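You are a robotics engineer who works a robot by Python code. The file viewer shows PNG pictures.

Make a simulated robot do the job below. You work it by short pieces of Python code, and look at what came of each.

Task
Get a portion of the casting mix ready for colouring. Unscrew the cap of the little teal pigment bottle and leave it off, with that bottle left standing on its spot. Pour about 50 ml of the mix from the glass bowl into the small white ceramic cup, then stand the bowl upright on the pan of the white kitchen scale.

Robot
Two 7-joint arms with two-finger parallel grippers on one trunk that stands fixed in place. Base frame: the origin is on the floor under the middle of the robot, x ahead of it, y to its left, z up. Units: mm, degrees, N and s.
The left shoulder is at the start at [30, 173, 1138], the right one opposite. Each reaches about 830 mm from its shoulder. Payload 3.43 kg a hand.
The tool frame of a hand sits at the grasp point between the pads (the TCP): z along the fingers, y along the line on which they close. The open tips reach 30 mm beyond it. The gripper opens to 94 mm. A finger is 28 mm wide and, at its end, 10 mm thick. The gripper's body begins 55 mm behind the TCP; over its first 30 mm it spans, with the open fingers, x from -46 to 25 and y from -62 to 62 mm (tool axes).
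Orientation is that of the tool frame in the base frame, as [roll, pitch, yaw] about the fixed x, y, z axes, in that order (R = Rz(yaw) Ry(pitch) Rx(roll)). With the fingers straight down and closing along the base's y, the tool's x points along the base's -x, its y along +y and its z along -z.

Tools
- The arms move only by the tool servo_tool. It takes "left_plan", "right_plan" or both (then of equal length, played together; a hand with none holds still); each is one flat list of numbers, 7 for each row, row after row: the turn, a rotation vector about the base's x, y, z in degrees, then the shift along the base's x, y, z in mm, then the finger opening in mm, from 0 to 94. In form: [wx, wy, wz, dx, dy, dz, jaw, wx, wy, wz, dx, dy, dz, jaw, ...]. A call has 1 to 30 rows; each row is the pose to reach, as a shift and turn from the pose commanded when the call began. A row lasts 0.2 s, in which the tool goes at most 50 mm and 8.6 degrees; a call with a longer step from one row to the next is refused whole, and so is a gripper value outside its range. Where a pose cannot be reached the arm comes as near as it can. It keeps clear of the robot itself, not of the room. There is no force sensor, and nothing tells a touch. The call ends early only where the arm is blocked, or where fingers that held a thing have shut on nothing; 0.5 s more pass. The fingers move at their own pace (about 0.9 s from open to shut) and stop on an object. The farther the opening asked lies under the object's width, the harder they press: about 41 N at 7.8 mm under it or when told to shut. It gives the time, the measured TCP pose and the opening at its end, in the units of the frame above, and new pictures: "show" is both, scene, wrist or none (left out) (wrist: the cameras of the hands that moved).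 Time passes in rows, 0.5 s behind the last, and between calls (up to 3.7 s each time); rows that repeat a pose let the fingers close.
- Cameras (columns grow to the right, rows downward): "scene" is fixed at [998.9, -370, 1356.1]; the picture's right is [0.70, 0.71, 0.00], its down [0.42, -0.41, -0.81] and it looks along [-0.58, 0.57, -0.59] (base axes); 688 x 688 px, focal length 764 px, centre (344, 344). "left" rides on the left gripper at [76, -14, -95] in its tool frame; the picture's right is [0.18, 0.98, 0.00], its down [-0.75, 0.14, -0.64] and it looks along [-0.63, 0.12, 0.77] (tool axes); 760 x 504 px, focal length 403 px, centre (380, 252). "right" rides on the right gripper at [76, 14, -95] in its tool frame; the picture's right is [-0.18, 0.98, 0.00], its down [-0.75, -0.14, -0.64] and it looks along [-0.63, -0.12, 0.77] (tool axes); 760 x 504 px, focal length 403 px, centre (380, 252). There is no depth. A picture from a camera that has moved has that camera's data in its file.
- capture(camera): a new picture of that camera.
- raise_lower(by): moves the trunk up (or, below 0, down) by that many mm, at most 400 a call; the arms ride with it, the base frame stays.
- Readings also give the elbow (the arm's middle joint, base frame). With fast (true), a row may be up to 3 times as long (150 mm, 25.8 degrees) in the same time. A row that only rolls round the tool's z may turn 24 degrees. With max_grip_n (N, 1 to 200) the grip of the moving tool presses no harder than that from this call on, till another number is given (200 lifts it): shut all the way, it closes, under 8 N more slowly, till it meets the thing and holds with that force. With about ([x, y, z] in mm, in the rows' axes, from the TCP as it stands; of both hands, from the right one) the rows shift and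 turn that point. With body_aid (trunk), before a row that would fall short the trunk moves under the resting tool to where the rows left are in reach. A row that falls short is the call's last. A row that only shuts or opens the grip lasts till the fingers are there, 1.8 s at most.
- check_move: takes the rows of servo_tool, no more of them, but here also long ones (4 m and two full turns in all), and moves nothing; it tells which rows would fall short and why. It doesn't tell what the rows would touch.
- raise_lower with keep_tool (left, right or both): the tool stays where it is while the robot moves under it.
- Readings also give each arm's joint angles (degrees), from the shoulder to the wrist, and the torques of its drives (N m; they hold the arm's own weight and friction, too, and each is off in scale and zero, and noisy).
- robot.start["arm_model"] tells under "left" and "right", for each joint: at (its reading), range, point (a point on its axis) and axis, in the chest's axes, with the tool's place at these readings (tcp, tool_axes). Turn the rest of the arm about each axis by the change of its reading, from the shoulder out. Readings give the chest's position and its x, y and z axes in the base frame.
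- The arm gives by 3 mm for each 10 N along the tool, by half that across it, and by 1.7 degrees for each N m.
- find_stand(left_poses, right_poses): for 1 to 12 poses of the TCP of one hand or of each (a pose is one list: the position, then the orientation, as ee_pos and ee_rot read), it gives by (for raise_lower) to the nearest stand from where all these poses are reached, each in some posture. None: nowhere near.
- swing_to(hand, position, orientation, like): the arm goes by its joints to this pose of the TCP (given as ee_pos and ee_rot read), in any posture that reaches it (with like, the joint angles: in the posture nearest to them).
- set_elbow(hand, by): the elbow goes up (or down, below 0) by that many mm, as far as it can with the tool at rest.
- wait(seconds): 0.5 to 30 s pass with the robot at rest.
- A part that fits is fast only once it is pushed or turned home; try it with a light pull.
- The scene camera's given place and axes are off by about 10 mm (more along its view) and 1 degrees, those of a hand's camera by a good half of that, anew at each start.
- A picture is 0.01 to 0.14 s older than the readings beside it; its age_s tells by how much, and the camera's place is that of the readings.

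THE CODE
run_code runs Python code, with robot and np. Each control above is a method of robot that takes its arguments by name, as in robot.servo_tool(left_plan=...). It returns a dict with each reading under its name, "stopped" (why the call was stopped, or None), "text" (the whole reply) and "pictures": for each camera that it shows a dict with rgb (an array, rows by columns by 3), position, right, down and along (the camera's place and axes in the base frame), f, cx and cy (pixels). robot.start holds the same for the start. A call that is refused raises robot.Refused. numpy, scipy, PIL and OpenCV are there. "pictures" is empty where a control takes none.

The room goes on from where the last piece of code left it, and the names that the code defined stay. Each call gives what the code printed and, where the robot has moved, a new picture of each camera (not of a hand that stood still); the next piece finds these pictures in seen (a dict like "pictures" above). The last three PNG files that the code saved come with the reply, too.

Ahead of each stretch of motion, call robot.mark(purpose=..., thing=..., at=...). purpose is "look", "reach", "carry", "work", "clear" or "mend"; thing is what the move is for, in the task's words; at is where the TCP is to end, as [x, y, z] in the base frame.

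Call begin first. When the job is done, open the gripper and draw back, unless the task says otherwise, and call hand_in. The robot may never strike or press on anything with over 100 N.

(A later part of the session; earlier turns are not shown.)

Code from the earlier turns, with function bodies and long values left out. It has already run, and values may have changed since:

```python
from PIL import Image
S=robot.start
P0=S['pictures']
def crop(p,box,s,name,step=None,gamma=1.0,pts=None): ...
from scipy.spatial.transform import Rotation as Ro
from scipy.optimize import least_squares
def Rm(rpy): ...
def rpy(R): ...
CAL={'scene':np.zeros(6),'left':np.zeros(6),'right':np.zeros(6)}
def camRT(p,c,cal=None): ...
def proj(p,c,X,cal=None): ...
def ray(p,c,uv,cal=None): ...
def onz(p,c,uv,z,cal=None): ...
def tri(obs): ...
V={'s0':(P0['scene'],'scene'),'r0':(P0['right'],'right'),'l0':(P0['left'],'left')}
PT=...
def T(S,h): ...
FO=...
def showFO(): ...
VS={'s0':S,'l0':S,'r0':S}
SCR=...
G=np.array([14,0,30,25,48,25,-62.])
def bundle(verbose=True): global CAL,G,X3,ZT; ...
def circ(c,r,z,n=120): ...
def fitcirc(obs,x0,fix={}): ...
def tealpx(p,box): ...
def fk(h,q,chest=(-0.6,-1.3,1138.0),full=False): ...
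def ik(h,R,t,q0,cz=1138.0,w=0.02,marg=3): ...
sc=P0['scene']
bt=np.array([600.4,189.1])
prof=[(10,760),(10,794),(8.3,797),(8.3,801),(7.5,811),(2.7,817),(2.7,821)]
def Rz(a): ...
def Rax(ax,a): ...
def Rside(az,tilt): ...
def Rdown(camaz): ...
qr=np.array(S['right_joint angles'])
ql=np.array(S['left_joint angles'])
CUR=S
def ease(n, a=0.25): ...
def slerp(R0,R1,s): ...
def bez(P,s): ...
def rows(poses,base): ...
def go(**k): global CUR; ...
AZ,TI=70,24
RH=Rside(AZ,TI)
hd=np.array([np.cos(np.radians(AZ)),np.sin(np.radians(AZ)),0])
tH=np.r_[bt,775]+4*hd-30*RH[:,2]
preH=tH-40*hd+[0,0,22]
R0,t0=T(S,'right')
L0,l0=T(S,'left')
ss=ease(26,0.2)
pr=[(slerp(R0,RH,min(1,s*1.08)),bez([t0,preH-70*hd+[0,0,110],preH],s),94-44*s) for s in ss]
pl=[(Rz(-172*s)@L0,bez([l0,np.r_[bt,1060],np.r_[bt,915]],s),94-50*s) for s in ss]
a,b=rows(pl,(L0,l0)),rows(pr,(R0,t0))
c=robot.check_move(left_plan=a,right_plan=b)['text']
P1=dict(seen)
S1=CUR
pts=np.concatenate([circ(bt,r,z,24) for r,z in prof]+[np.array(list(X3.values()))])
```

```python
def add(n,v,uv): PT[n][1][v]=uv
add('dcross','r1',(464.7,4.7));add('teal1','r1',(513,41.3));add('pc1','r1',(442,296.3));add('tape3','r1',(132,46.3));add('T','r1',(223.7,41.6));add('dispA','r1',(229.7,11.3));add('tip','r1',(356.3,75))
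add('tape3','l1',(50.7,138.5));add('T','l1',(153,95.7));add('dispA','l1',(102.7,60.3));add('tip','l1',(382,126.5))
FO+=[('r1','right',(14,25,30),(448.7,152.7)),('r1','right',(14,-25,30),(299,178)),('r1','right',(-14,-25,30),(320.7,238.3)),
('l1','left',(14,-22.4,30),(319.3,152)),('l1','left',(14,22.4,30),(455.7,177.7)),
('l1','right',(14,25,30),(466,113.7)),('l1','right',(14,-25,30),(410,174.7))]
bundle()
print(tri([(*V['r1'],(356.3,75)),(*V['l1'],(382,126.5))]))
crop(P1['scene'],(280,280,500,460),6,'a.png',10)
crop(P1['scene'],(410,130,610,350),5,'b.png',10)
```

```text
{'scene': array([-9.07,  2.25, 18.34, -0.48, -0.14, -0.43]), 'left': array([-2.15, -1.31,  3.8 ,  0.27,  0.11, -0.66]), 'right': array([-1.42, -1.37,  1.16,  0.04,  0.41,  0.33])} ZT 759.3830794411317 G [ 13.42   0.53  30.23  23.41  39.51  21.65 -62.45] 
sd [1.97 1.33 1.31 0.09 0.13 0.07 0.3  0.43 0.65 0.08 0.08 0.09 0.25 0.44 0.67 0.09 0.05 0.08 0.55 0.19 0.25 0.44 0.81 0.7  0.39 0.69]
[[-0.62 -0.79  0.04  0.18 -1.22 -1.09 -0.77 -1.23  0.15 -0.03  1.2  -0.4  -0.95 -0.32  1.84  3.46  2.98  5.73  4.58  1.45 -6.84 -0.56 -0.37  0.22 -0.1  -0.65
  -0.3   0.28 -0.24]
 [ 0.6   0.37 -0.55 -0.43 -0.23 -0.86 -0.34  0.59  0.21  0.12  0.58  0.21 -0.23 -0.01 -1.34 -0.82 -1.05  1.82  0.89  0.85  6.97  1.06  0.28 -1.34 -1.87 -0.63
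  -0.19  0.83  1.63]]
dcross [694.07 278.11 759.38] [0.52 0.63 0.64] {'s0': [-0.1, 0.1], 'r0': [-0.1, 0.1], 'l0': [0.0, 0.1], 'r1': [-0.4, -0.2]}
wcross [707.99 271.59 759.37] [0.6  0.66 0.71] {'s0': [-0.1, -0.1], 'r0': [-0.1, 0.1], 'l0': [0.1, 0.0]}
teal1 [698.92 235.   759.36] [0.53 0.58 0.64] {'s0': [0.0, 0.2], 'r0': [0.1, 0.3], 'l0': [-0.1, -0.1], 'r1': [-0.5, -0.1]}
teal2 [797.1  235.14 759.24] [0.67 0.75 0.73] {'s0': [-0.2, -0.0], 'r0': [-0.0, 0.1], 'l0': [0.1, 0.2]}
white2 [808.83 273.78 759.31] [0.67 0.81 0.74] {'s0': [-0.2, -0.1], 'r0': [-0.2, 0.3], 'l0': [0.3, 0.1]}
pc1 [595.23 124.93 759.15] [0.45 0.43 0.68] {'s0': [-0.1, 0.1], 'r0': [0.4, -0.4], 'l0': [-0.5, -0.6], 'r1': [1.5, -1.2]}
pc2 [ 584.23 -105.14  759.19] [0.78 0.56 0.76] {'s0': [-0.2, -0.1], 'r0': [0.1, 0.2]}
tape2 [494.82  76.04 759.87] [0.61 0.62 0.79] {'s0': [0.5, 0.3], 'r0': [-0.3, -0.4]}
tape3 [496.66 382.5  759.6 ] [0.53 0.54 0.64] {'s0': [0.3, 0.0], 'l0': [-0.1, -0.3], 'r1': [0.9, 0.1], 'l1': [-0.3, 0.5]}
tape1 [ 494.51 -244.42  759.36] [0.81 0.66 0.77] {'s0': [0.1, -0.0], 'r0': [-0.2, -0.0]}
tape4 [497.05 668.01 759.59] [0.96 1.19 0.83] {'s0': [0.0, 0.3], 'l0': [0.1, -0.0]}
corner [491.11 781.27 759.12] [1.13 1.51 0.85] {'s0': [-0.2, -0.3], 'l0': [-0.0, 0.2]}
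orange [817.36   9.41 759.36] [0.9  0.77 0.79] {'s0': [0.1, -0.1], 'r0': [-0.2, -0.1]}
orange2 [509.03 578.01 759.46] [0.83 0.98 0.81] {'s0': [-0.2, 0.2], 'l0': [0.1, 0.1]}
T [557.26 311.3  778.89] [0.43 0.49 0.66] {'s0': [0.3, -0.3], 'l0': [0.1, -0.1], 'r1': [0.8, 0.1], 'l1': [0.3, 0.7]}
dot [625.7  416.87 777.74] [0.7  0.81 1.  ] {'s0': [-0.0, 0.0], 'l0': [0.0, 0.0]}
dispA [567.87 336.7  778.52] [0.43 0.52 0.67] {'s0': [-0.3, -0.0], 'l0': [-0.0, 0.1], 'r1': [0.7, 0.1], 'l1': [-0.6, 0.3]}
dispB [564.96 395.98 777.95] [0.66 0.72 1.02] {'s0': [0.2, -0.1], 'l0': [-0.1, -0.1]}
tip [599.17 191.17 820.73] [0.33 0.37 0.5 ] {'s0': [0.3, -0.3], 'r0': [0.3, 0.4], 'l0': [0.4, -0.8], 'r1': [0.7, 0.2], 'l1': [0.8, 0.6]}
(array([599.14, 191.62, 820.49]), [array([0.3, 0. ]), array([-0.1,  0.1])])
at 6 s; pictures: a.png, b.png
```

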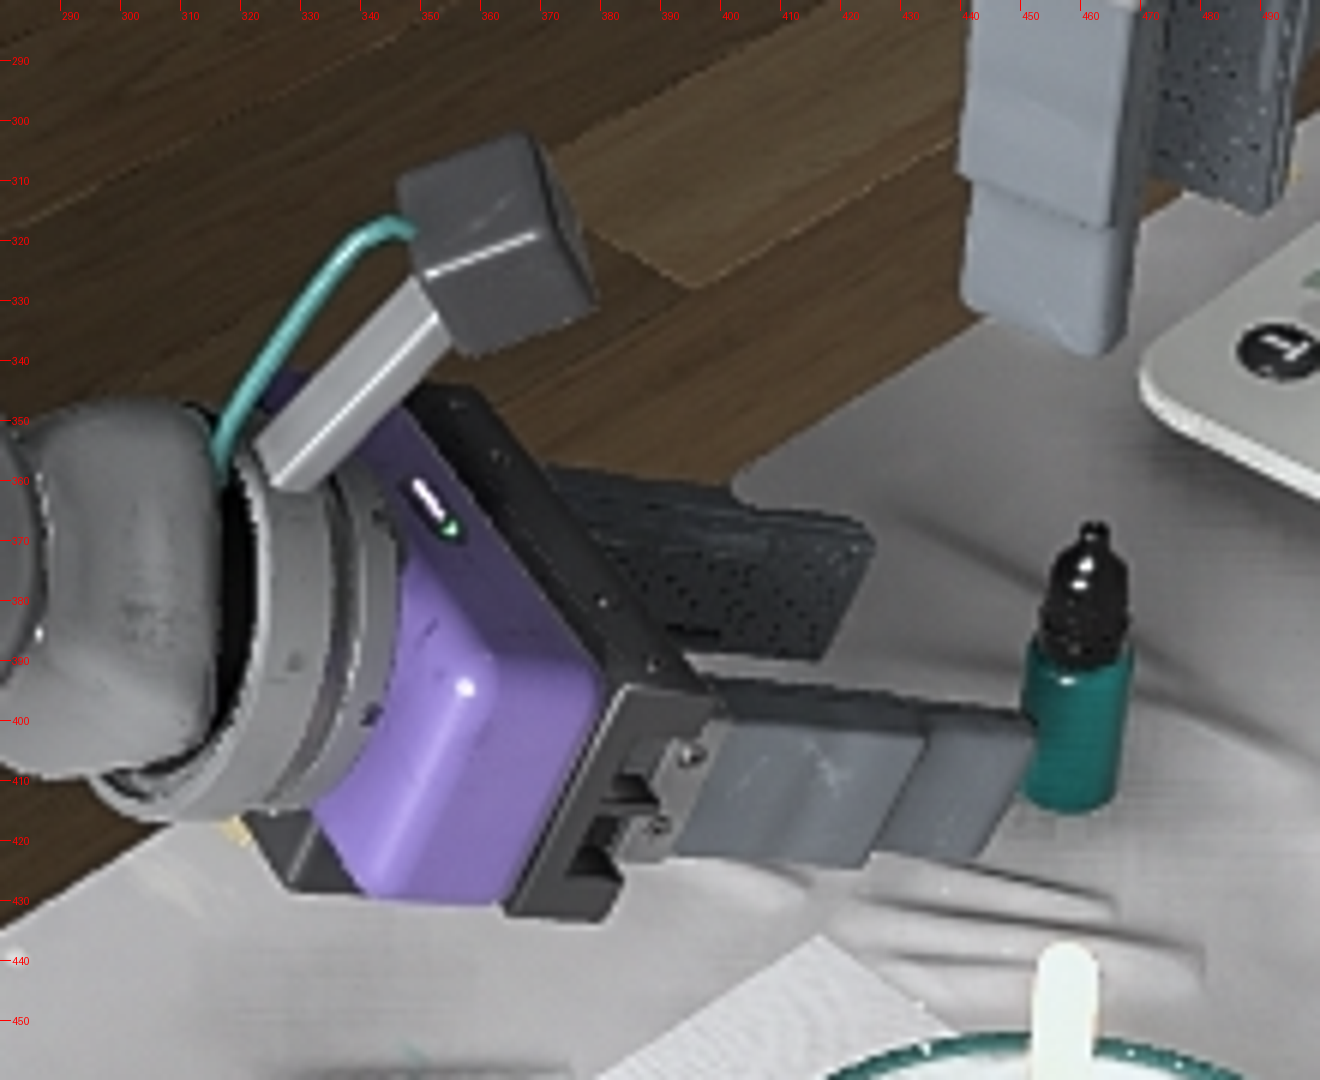

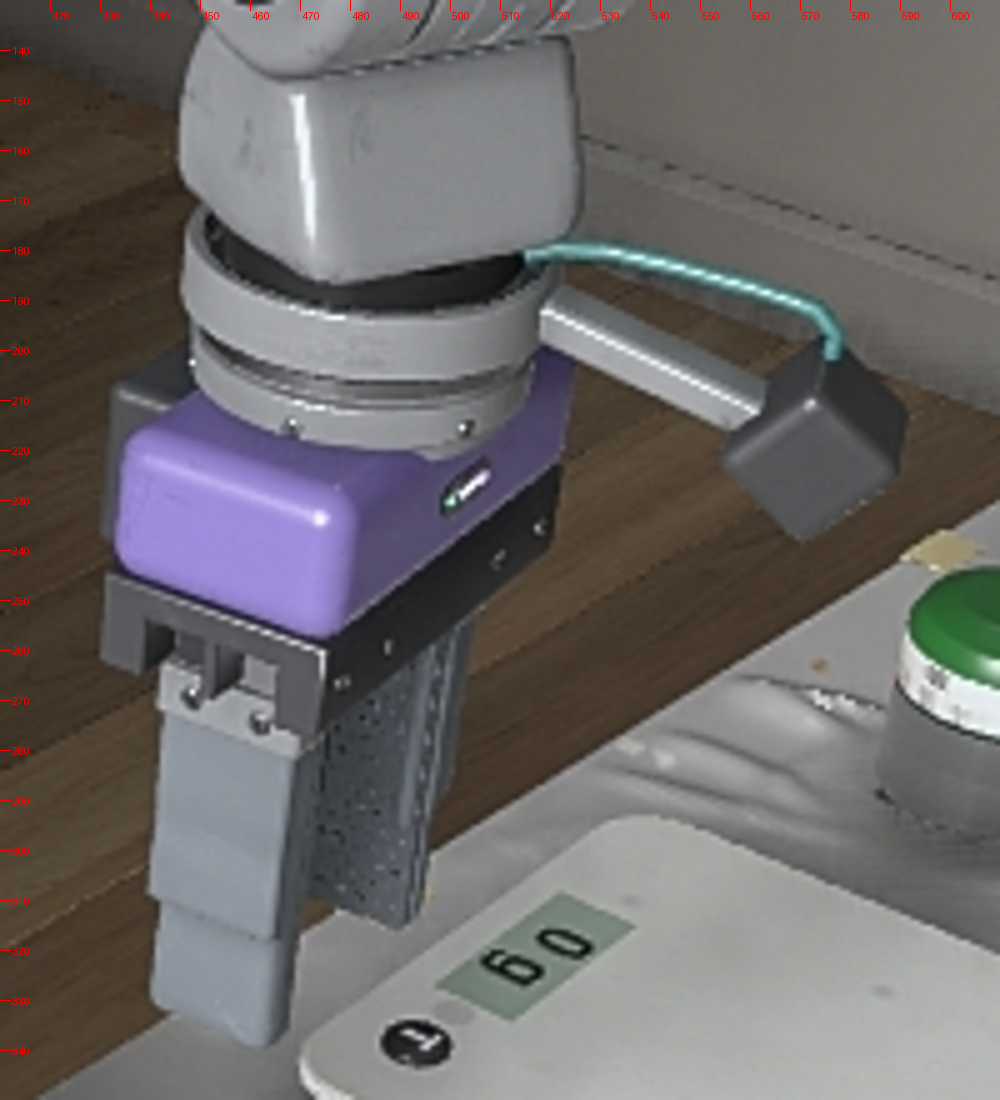

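```python
FO=FO[:14]
bundle(False)
print(X3['tip'],tri([(*V['r1'],(356.3,75)),(*V['l1'],(382,126.5))]))
bt=tri([(*V['r1'],(356.3,75)),(*V['l1'],(382,126.5))])[0][:2]
def fingery(p,h,St,uv):
    R,t=T(St,h);c,d=ray(p,h,uv);c=R.T@(c-t);d=R.T@d;return c+d*(G[2]-c[2])/d[2]
print([fingery(P1['right'],'right',S1,uv) for uv in [(448.7,152.7),(299,178)]],[fingery(P1['left'],'left',S1,uv) for uv in [(319.3,152),(455.7,177.7)]])
prof=[(9.7,760.5),(9.8,792),(8,794.5),(8,799),(7.2,810)]
pts=np.concatenate([circ(bt,r,z,36) for r,z in prof])
crop(P1['right'],(330,60,420,200),8,'c.png',10,gamma=.5,pts=proj(*V['r1'],pts))
crop(P1['left'],(260,130,510,260),5,'b.png',10,gamma=.7)
tH=np.r_[bt,774.6]+4*hd-30*RH[:,2]
Lb,Rb=T(CUR,'left'),T(CUR,'right')
pl=[(Lb[0],Lb[1],40)]+[(Rdown(a),np.r_[bt,832.5],14) for a in range(0,231,10)]
pr=[(RH,tH,19)]*len(pl)
print(robot.check_move(left_plan=rows(pl,Lb),right_plan=rows(pr,Rb))['text'])
```

```text
{'scene': array([-6.89,  2.64, 17.19, -0.46, -0.29, -0.45]), 'left': array([-2.29, -1.21,  3.62,  0.34,  0.19, -0.77]), 'right': array([-1.53, -1.33,  1.03, -0.01,  0.43,  0.24])} ZT 759.0113091782051 G [ 13.46   0.53  30.09  23.52  39.47  21.63 -62.64] 
sd [1.99 1.34 1.34 0.09 0.13 0.07 0.31 0.45 0.66 0.09 0.09 0.09 0.25 0.45 0.68 0.09 0.05 0.08 0.56 0.21 0.26 0.47 0.83 0.71 0.39 0.7 ]
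[599.14 191.28 820.5 ] (array([599.11, 191.73, 820.23]), [array([0.7, 0.1]), array([-0.4,  0.4])])
[array([12.87, 24.44, 30.09]), array([ 13.2 , -27.59,  30.09])] [array([ 13.97, -25.83,  30.09]), array([13.72, 20.41, 30.09])]
rows 25 max step [10.  81.9]
rows 25 max step [ 0.3 47.7]
left hand would fall short: row 21, 22, 23, 24, 25 (row 21: joint 7 at its end (1 is at the shoulder); short by 0.0 mm and 149.0 degrees; another posture of the arm reaches the last pose; with body_aid the robot looks for a place from which the rows are in reach)
at 6 s; pictures: scene, c.png, b.png
```

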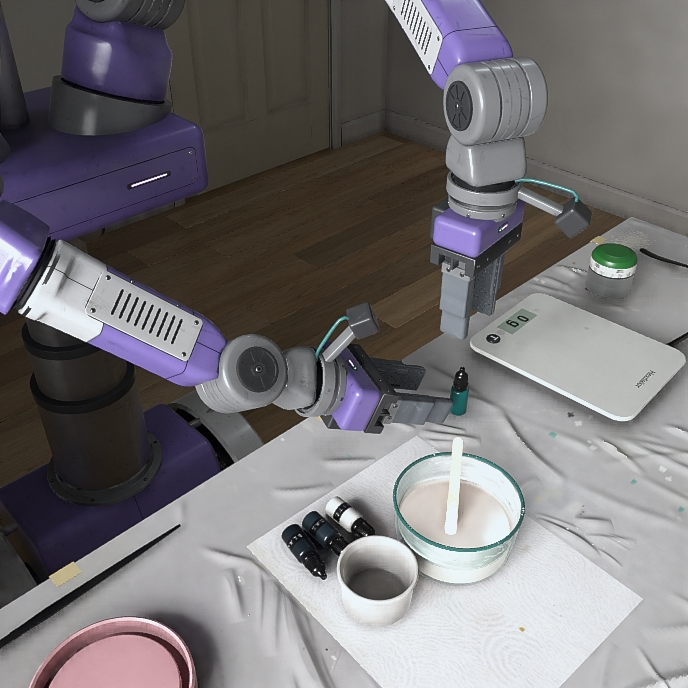

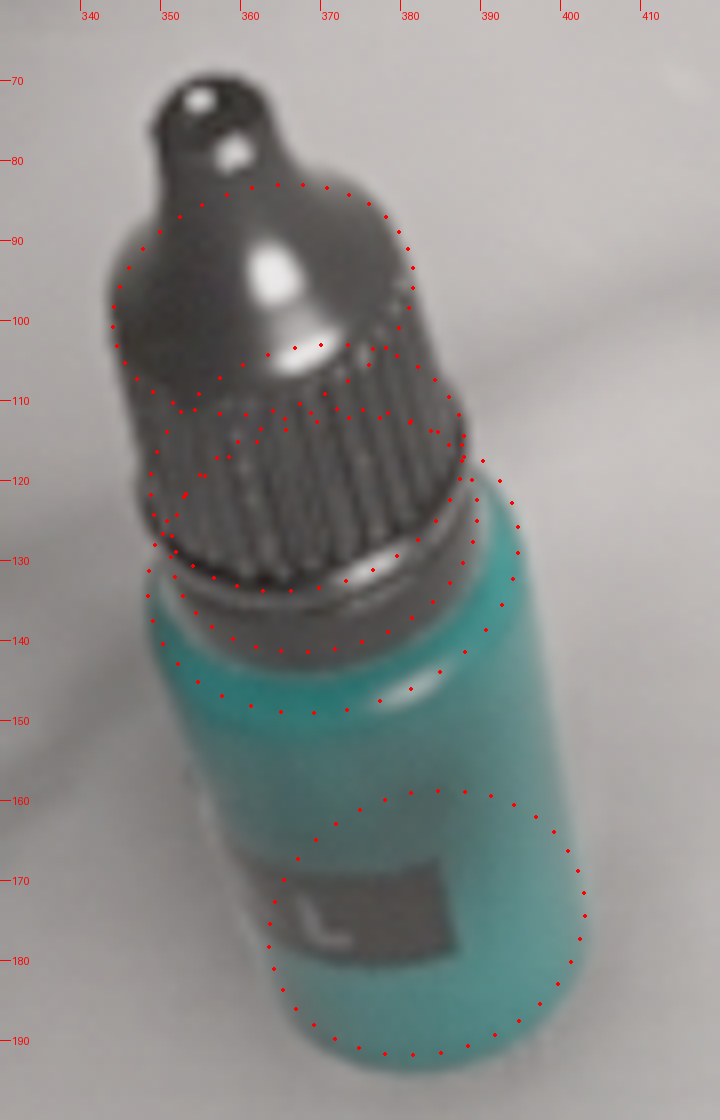

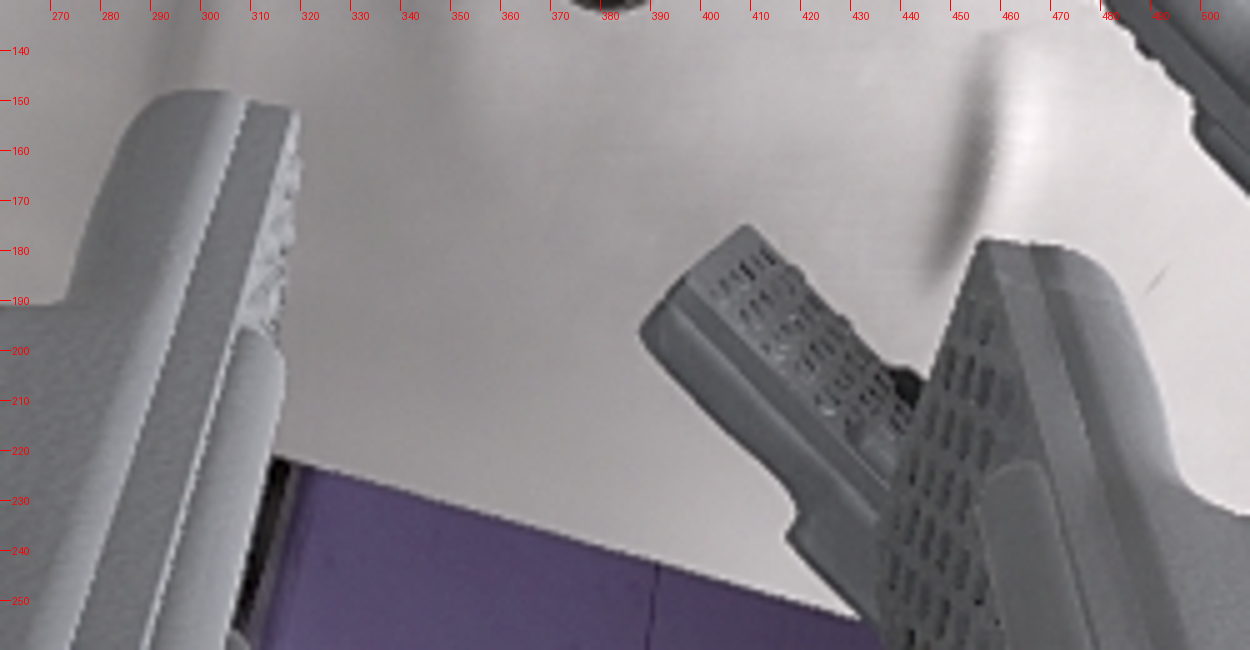

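```python
for P,St in [(P0,S),(P1,S1)]:
    for h,y in [('left',-14),('right',14)]:
        R,t=T(St,h);p=P[h]
        print(h,'base diff',p['position']-(R@np.array([76,y,-95])+t),'axes',np.round(R.T@p['right']*100,2),np.round(R.T@p['along']*100,2),'fk diff',fk(h,St[h+'_joint angles'])[1]-t)
print(S1['pictures']['left']['position'],P1['left']['position'])
```

```text
left base diff [-0.62  1.73 -0.3 ] axes [18.14 98.34  0.04] [-63.14  11.61  76.68] fk diff [-1.31 -0.79  0.02]
right base diff [-0.19  1.17 -0.63] axes [-18.24  98.32  -0.  ] [-63.15 -11.72  76.64] fk diff [-0.19 -0.66  0.02]
left base diff [ 0.6   1.48 -0.23] axes [18.28 98.32 -0.18] [-63.05  11.87  76.71] fk diff [-0.19 -1.03 -0.62]
right base diff [-0.98 -0.17  1.23] axes [-18.55  98.26  -0.31] [-63.19 -11.7   76.61] fk diff [-0.43 -1.58 -0.4 ]
Traceback (most recent call last):
  File "code13", line 6, in <module>
    print(S1['pictures']['left']['position'],P1['left']['position'])
          ~~~~~~~~~~~~~~^^^^^^^^
KeyError: 'left'
at 6 s; pictures: none, as the robot has not moved
```

```python
def orth(M): U,_,Vt=np.linalg.svd(M);return U@Vt
def mount(h):
    s=1 if h=='left' else -1
    r=np.array([.1828*s,.9831,0]);a=np.array([-.6313,.1173*s,.7666]);return orth(np.array([r,np.cross(a,r),a]).T),np.array([76,-14*s,-95.])
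def toolfromcam(p,h):
    Rc=orth(np.array([p['right'],p['down'],p['along']]).T);Mr,Mt=mount(h);R=Rc@Mr.T;return R,np.array(p['position'])-R@Mt
def camfromtool(p,h,R,t):
    Mr,Mt=mount(h);Rc=R@Mr;q=dict(p);q.update(position=t+R@Mt,right=Rc[:,0],down=Rc[:,1],along=Rc[:,2]);return q
def avgpose(p,h,St):
    A=toolfromcam(p,h);B=T(St,h);return slerp(A[0],B[0],.5),(A[1]+B[1])/2
RAW={v:V[v] for v in V}
def bundle(verbose=True):
    global CAL,ZT,X3,G,TP
    names=list(PT);hv=[v for v in RAW if v[0]!='s'];N0=26+6*len(hv)
    base={v:avgpose(*RAW[v],VS[v]) for v in hv}
    x0=np.concatenate([CAL['scene'],CAL['left'],CAL['right'],[ZT],G,np.zeros(6*len(hv))]+[tri([(*RAW[v],uv) for v,uv in PT[n][1].items()])[0] for n in names])
    def un(x):
        cal={'scene':x[:6],'left':x[6:12],'right':x[12:18]};tp={};W=dict(RAW)
        for i,v in enumerate(hv):
            d=x[26+6*i:32+6*i];tp[v]=(Ro.from_rotvec(np.radians(d[3:])).as_matrix()@base[v][0],base[v][1]+d[:3]);W[v]=(camfromtool(*RAW[v],*tp[v]),RAW[v][1])
        return cal,x[19:26],tp,W
    def f(x):
        cal,g,tp,W=un(x);C={v:camRT(*W[v],cal) for v in W}
        def pj(v,X):
            R,t=C[v];q=(X-t)@R;p=W[v][0];return np.array([p['cx']+p['f']*q[0]/q[2],p['cy']+p['f']*q[1]/q[2]])
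        r=[x[:6]/np.array([6,6,12,.6,.6,.6]),x[6:12]/np.array([3.5,3.5,5,.4,.4,.4]),x[12:18]/np.array([3.5,3.5,5,.4,.4,.4])]
        r.append((g-np.array([14,0,30,25,48,25,-62.]))/np.array([1,2,.7,5,10,10,10]))
        r.append(x[26:N0]/np.tile([.7,.7,.7,.12,.12,.12],len(hv)))
        for v,h,q,uv in FO:
            R,t=tp[h[0]+v[1:]];q=np.array([np.sign(q[0])*g[0],q[1]+np.sign(q[1])*g[1],g[2]]);r.append((pj(v,R@q+t)-uv)/(1.0 if v[0]=='s' else 1.5))
        for v,h,(sg,i),uv in SCR:
            R,t=tp[v];r.append(pj(v,R@np.array([g[3],sg*g[4+i],g[6]])+t)-uv)
        for i,n in enumerate(names):
            X=x[N0+3*i:N0+3+3*i]
            if PT[n][0]: r.append([(X[2]-x[18])/0.7])
            for v,uv in PT[n][1].items(): r.append((pj(v,X)-uv)/(0.6 if v[1:]=='0' or v[0]=='s' else 0.9))
        return np.concatenate(r)
    s=least_squares(f,x0,loss='soft_l1',f_scale=2);x=s.x
    CAL,G,TP,W=un(x);V.update(W);ZT=x[18]
    X3={n:x[N0+3*i:N0+3+3*i] for i,n in enumerate(names)}
    print(CAL,'ZT',ZT,'G',G,'cost',s.cost)
    for v in hv: print(v,TP[v][1],TP[v][1]-T(VS[v],RAW[v][1])[1],rpy(TP[v][0]))
FO=FO[:14]+[('r1','right',(14,25,30),(448.7,152.7)),('r1','right',(14,-25,30),(299,178)),('r1','right',(-14,-25,30),(320.7,238.3)),
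('l1','left',(14,-22.4,30),(319.3,151.6)),('l1','left',(14,22.4,30),(455.9,177.7)),
('l1','right',(14,25,30),(466,113.7)),('l1','right',(-14,-25,30),(409.6,174.7)),('s1','right',(14,-25,30),(425.7,370.7)),('s1','right',(-14,-25,30),(416.5,390)),('s1','left',(14,-22.4,30),(489.5,315.6))]
bundle();print(X3['tip'],tri([(*V['r1'],(356.3,75)),(*V['l1'],(382,126.5))]))
```

```text
{'scene': array([-5.27,  3.96, 16.56, -0.34, -0.39, -0.35]), 'left': array([-0.12, -1.52,  2.03,  0.18, -0.06, -0.82]), 'right': array([-0.32, -1.73, -0.33, -0.06,  0.22,  0.2 ])} ZT 760.1116414774073 G [ 13.56   0.91  29.67  24.42  39.43  21.61 -64.14] cost 13.555435211754926
r0 [ 437.56 -121.06 1136.02] [ 0.26  0.74 -0.08] [179.95  -0.03 179.87]
l0 [ 459.9   364.62 1094.94] [-0.6   0.82 -0.06] [-179.99   -0.04 -179.98]
r1 [579.13 129.73 810.4 ] [-0.17 -0.17  0.2 ] [179.98 -65.67  69.83]
l1 [599.47 189.78 914.37] [ 0.07  0.58 -0.03] [179.93   0.17   8.1 ]
[599.8  189.98 821.71] (array([599.83, 189.92, 821.81]), [array([-0.2, -0. ]), array([ 0.1, -0.1])])
at 6 s; pictures: none, as the robot has not moved
```

```python
def rows(poses,base):
    R0,t0=base;out=[];pr=base;mx=[0,0];pv=np.zeros(3)
    for R,t,j in poses:
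        v=np.degrees(Ro.from_matrix(R@R0.T).as_rotvec());n=np.linalg.norm(v)
        if n>1e-6:
            v2=v*(n-360)/n
            if np.linalg.norm(v2-pv)<np.linalg.norm(v-pv): v=v2
        pv=v;out+=[*v,*(t-t0),j]
        mx=[max(mx[0],np.degrees(Ro.from_matrix(R@pr[0].T).magnitude())),max(mx[1],np.linalg.norm(t-pr[1]))];pr=(R,t)
    print('rows',len(poses),'max step',np.round(mx,1))
    return [float(x) for x in out]
bt=np.array([599.8,189.95])
RH=Rside(70,23);tH=np.r_[bt,775.2]+3.5*hd-30*RH[:,2]
Rb,Lb=TP['r1'],TP['l1']
ss=ease(8,.3)
pr=[(slerp(Rb[0],RH,s),bez([Rb[1],tH-18*hd+[0,0,3],tH],s),50-16*s) for s in ss]+[(RH,tH,0)]
pl=[(slerp(Lb[0],Rdown(-4),s),bez([Lb[1],np.r_[bt,858]],s),44-16*s) for s in ss];pl+=[pl[-1]]
robot.mark(purpose='reach',thing='teal pigment bottle',at=tH.tolist())
r=go(left_plan=rows(pl,Lb),right_plan=rows(pr,Rb),max_grip_n=32)
```

```text
rows 9 max step [ 2.2 10.1]
rows 9 max step [0.2 9.1]
time_s: 8.4
left_ee_pos: [599.2, 189.9, 857.8]
left_ee_rot: [179.9, -0.3, -4.1]
left_finger_gap: 26.9
left_joint angles: [15.7, 70.3, 24.4, 59.5, -50.9, 60.7, -162.1]
left_joint torques: [-6.36, -18.84, 4.18, -4.05, -0.07, 0.05, 0.09]
left_elbow: [339.2, 267.1, 1187.3]
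right_ee_pos: [591.7, 168.0, 786.8]
right_ee_rot: [179.9, -67.3, 70.2]
right_finger_gap: 19.1
right_joint angles: [7.8, 101.6, 31.1, 50.8, 46.4, 24.9, 46.5]
right_joint torques: [-7.05, -22.42, 6.05, -2.05, 0.17, 0.64, 0.04]
right_elbow: [340.1, -162.6, 1042.2]
left joints allow a turn about the tool's z of: [10.0, -360.0]
right joints allow a turn about the tool's z of: [130.0, -270.0]
trunk travel left (down, up): [-255.0, 155.0]
chest position: [-0.5, -1.3, 1138.0]
chest axes: [[1.0, 0.0, -0.0001], [0.0, 1.0, 0.0], [0.0001, 0.0, 1.0]]
at 8 s; pictures: scene, right, left
```

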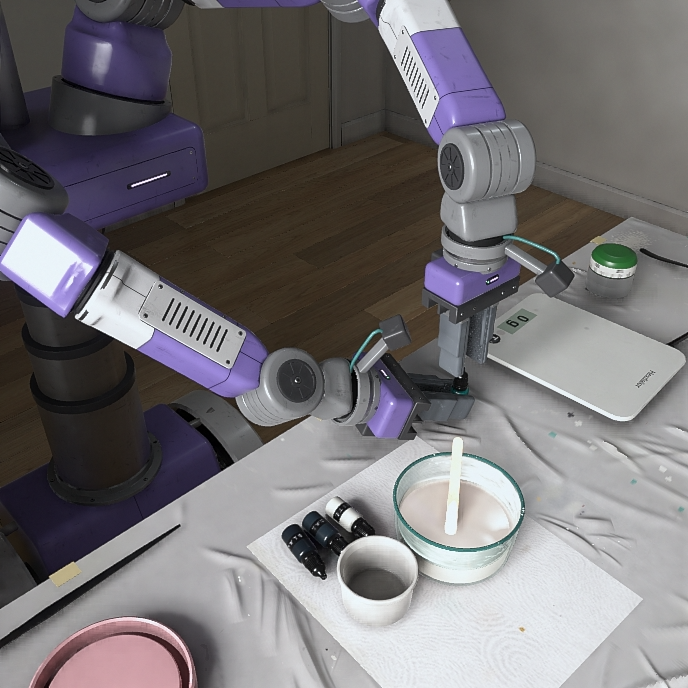

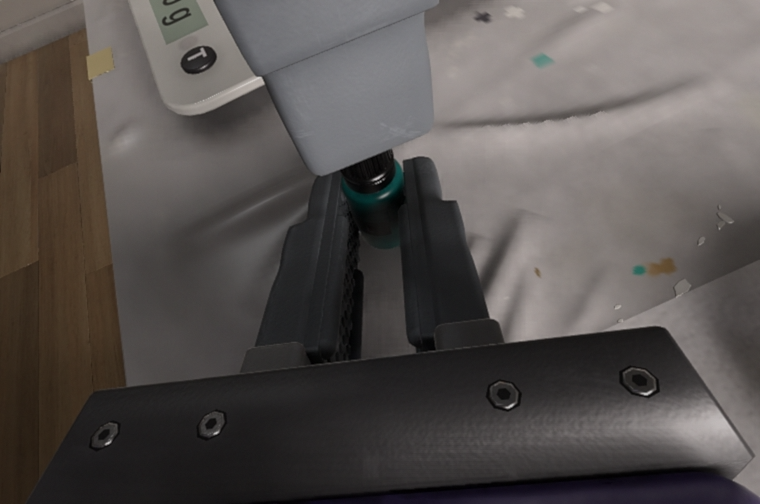

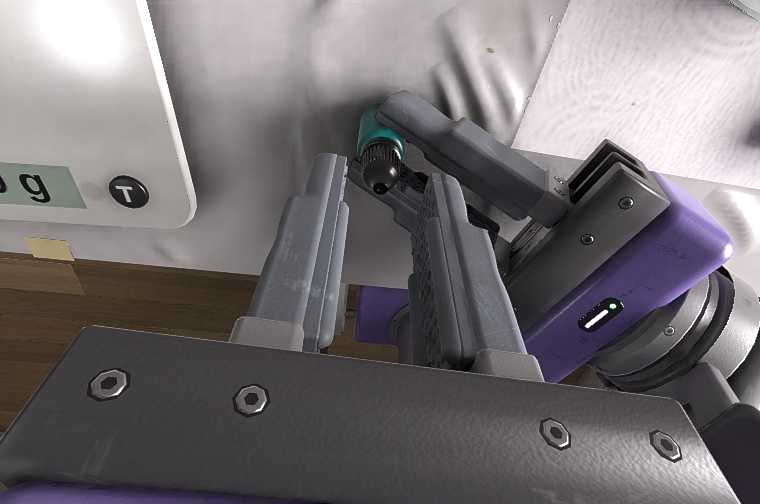

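```python
P2=dict(seen);S2=CUR
def hv(P,St,h):
    tp=avgpose(P[h],h,St);return tp,(camfromtool(P[h],h,*tp),h)
Lb,vl=hv(P2,S2,'left');Rb,vr=hv(P2,S2,'right')
prof=[(9.7,760.5),(9.8,793),(8,800.3),(7.2,811.5),(2.5,821.3)]
pts=np.concatenate([circ(bt,r,z,30) for r,z in prof])
crop(P2['left'],(320,80,470,220),7,'a.png',10,gamma=.6,pts=proj(*vl,pts))
crop(P2['right'],(300,120,450,260),7,'b.png',10,gamma=.5,pts=proj(*vr,pts))
crop(P2['scene'],(400,340,500,440),10,'c.png',10,gamma=.6,pts=proj(sc,'scene',pts))
print(Lb[1],Rb[1],onz(*vl,(380.3,188),821.5))
```

```text
[599.11 190.18 858.15] [592.07 168.17 787.39] [599.57 190.53 821.5 ]
at 8 s; pictures: a.png, b.png, c.png
```

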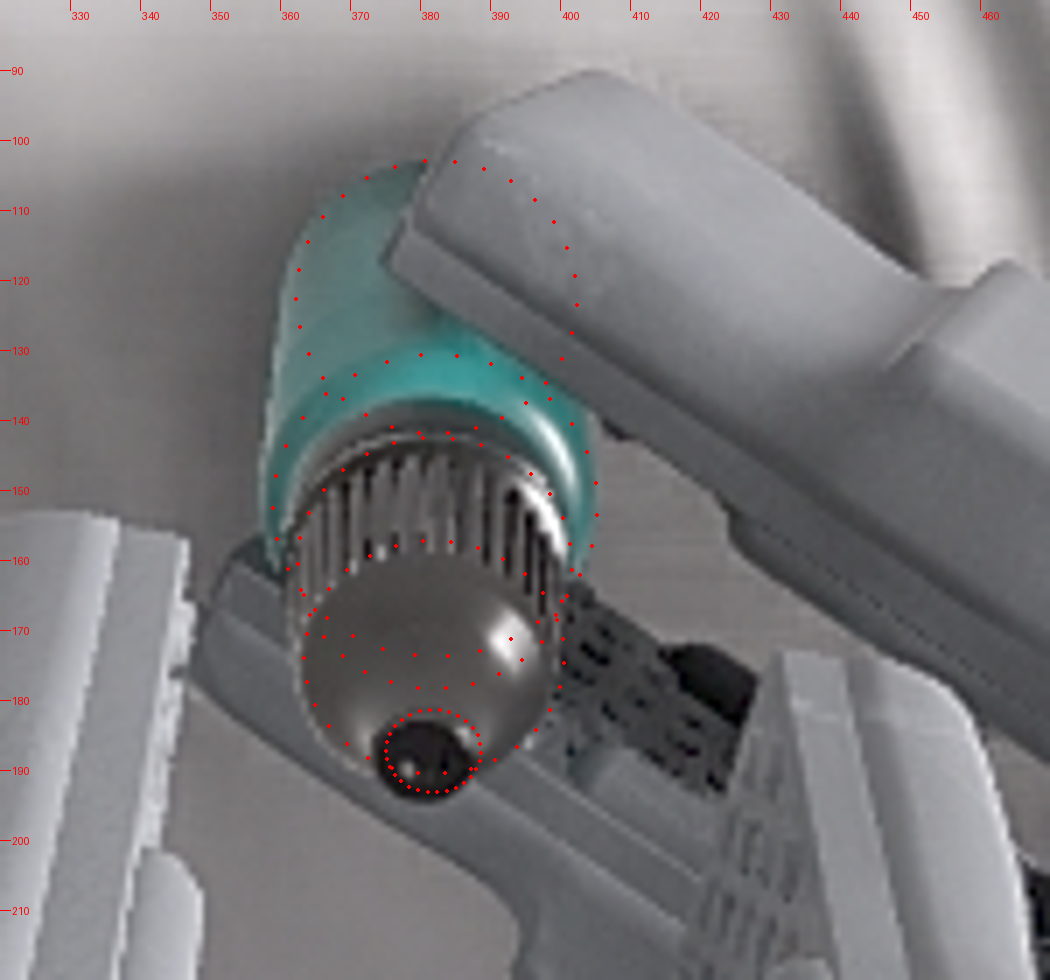

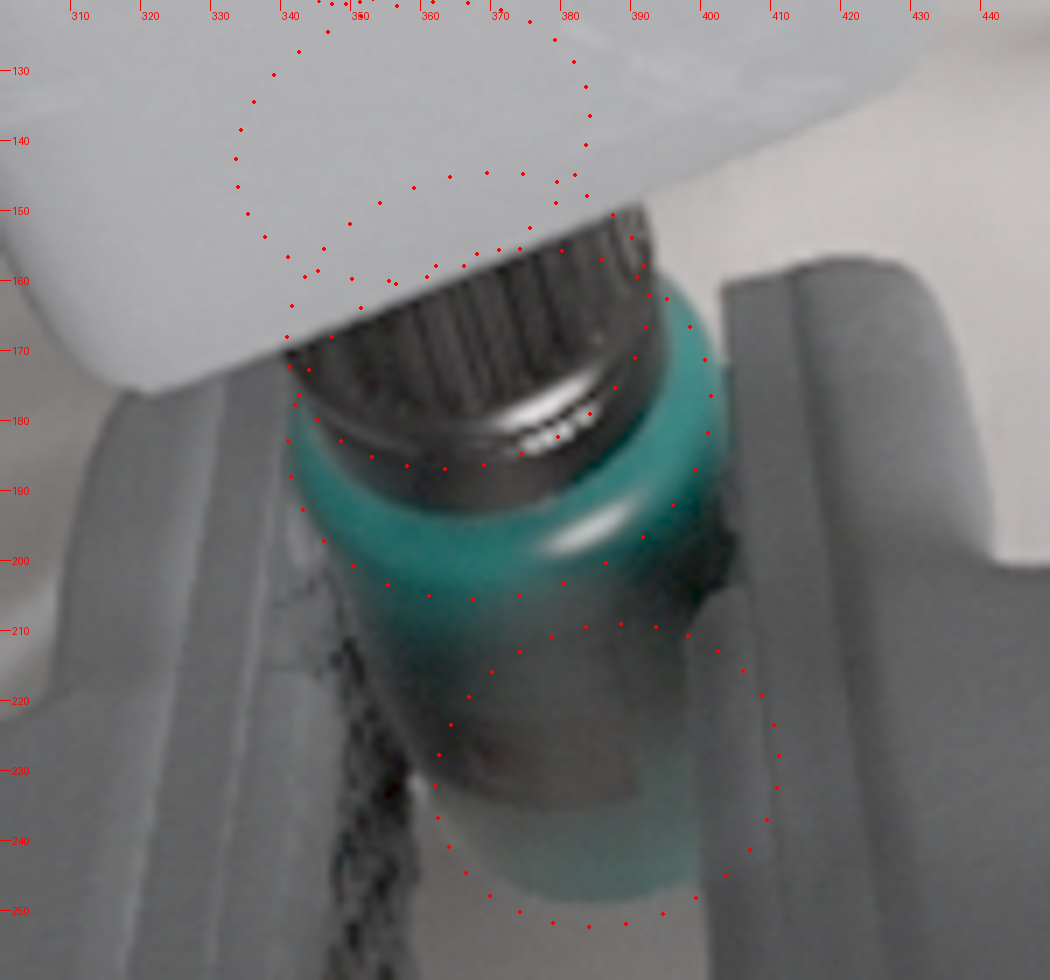

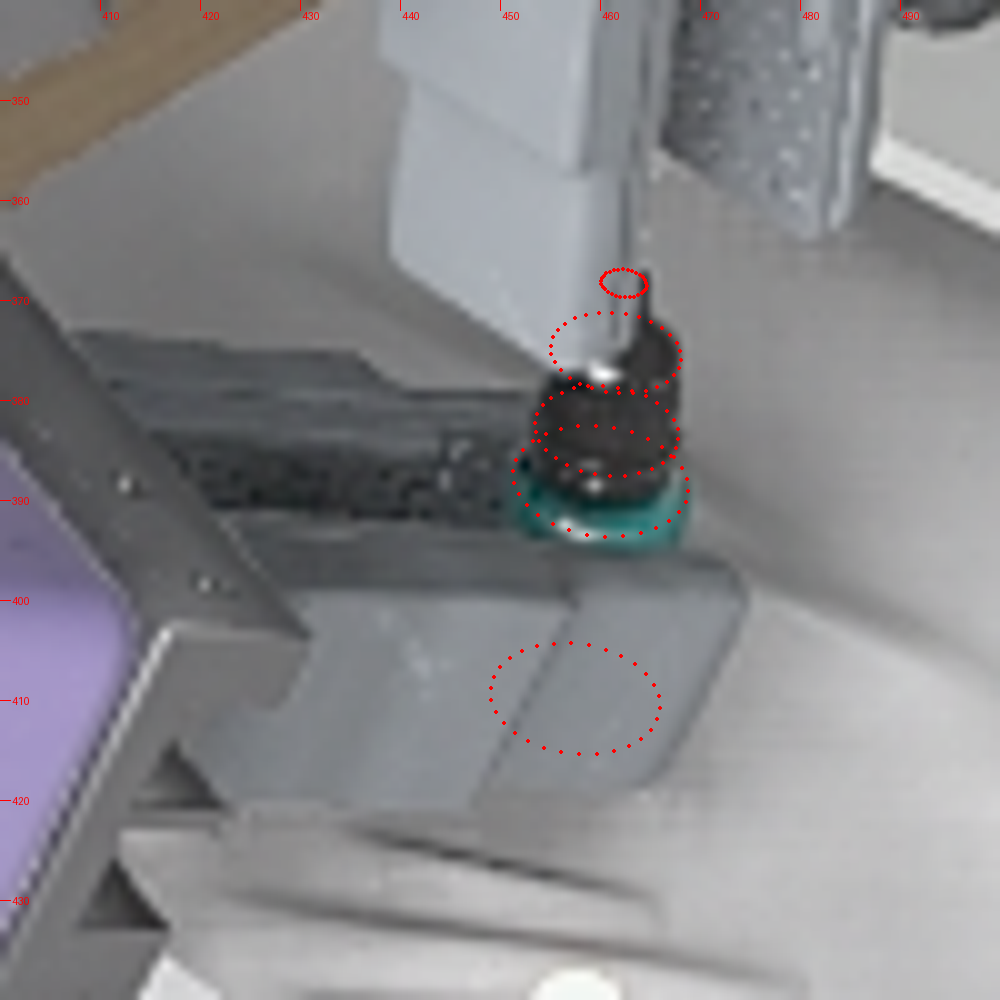

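```python
ct=np.array([599.6,190.5,833.0])
pl=[(Rdown(-4),bez([Lb[1],ct],s),27-4*s) for s in ease(5,.3)]+[(Rdown(-4),ct,0)]
Lc=(Rdown(-4),Lb[1])
robot.mark(purpose='reach',thing='cap of the teal pigment bottle',at=ct.tolist())
r=go(left_plan=rows(pl,Lc),max_grip_n=35)
Lc=(Rdown(-4),ct)
pl=[(Rdown(-4+216*s),ct+[0,0,1.2*s],0) for s in ease(29,.11)]
a=rows(pl,Lc);print(robot.check_move(left_plan=a)['text'])
```

```text
rows 6 max step [0.  7.2]
time_s: 10.6
left_ee_pos: [601.0, 189.6, 833.6]
left_ee_rot: [179.9, -0.3, -4.2]
left_finger_gap: 14.5
left_joint angles: [15.9, 73.4, 23.7, 57.3, -51.4, 59.2, -162.7]
left_joint torques: [-6.0, -18.61, 3.99, -3.7, -0.02, 0.02, 0.03]
left_elbow: [340.4, 260.8, 1170.0]
right_ee_pos: [591.4, 168.2, 786.7]
right_ee_rot: [179.9, -67.3, 70.2]
right_finger_gap: 19.1
right_joint angles: [7.8, 101.6, 31.2, 50.8, 46.4, 25.0, 46.4]
right_joint torques: [-6.9, -22.95, 6.57, -1.98, 0.21, 0.61, -0.03]
right_elbow: [340.1, -162.6, 1042.2]
left joints allow a turn about the tool's z of: [10.0, -360.0]
trunk travel left (down, up): [-255.0, 155.0]
chest position: [-0.6, -1.3, 1138.0]
chest axes: [[1.0, 0.0, 0.0], [0.0, 1.0, 0.0], [0.0, 0.0, 1.0]]
rows 29 max step [8.4 0. ]
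every row is in reach
at 11 s; pictures: scene, left
```

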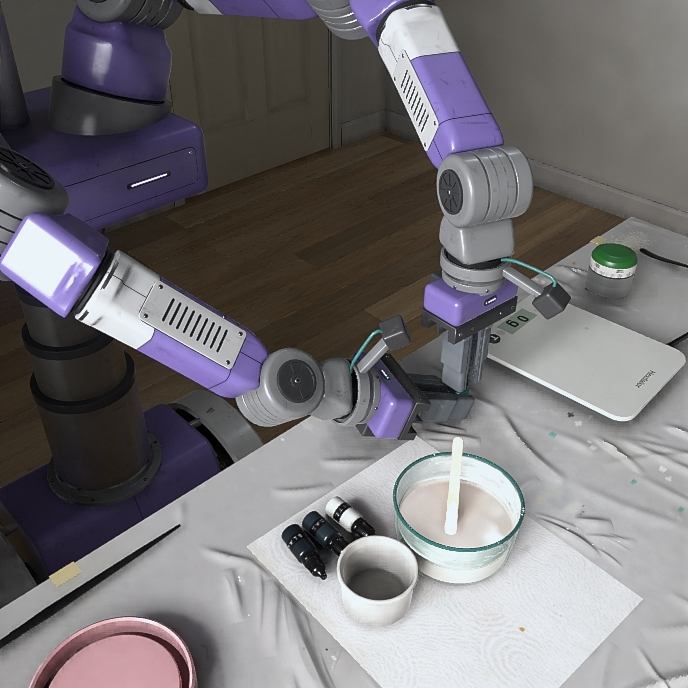

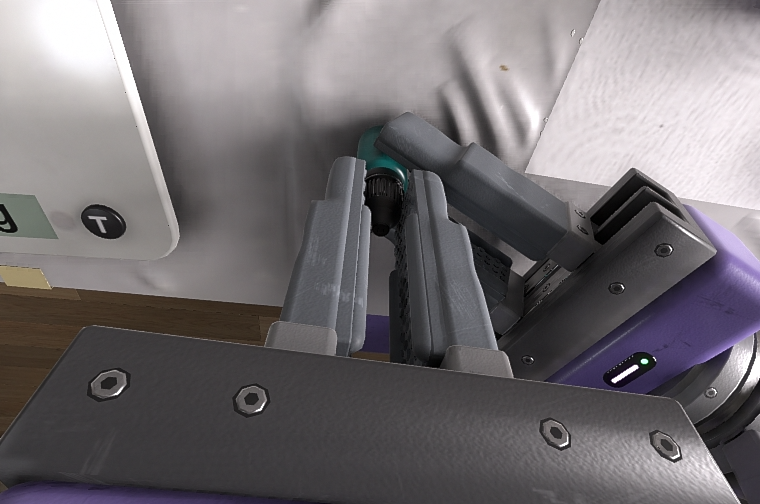

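```python
P3=dict(seen);P3['right']=robot.capture(camera='right')['pictures']['right'];S3=CUR
robot.mark(purpose='work',thing='cap of the teal pigment bottle',at=(ct+[0,0,1.2]).tolist())
r=go(left_plan=a);Lc=pl[-1][:2]
pr4=robot.capture(camera='right')['pictures']['right'];pl4=robot.capture(camera='left')['pictures']['left']
def side(ps,box,s,name,gamma=.5):
    ims=[]
    for p in ps:
        a=255*(p['rgb'][box[1]:box[3],box[0]:box[2]]/255.)**gamma;ims.append(a.astype(np.uint8))
    im=Image.fromarray(np.concatenate(ims,1));im.resize((im.width*s,im.height*s),Image.BICUBIC).save(name)
side([P3['right'],pr4],(310,90,440,270),5,'a.png')
side([P3['left'],pl4],(330,110,440,250),6,'b.png')
```

```text
time_s: 16.7
left_ee_pos: [600.3, 189.5, 834.3]
left_ee_rot: [179.8, -0.3, -148.1]
left_finger_gap: 14.5
left_joint angles: [-0.5, 72.2, -12.1, 56.4, -10.9, 51.6, 35.5]
left_joint torques: [-6.17, -19.28, 0.08, -6.62, -0.19, -0.41, 0.1]
left_elbow: [348.1, 200.0, 1200.9]
right_ee_pos: [591.7, 168.5, 786.7]
right_ee_rot: [-179.8, -67.3, 70.0]
right_finger_gap: 19.1
right_joint angles: [7.7, 101.7, 31.1, 50.7, 46.4, 25.0, 46.6]
right_joint torques: [-6.6, -21.83, 5.57, -1.35, 0.17, 0.77, 0.02]
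right_elbow: [340.1, -162.6, 1042.2]
left joints allow a turn about the tool's z of: [230.0, -160.0]
trunk travel left (down, up): [-255.0, 155.0]
chest position: [-0.6, -1.2, 1138.2]
chest axes: [[1.0, 0.0, 0.0], [0.0, 1.0, -0.0001], [0.0, 0.0001, 1.0]]
at 17 s; pictures: scene, left, a.png, b.png
```

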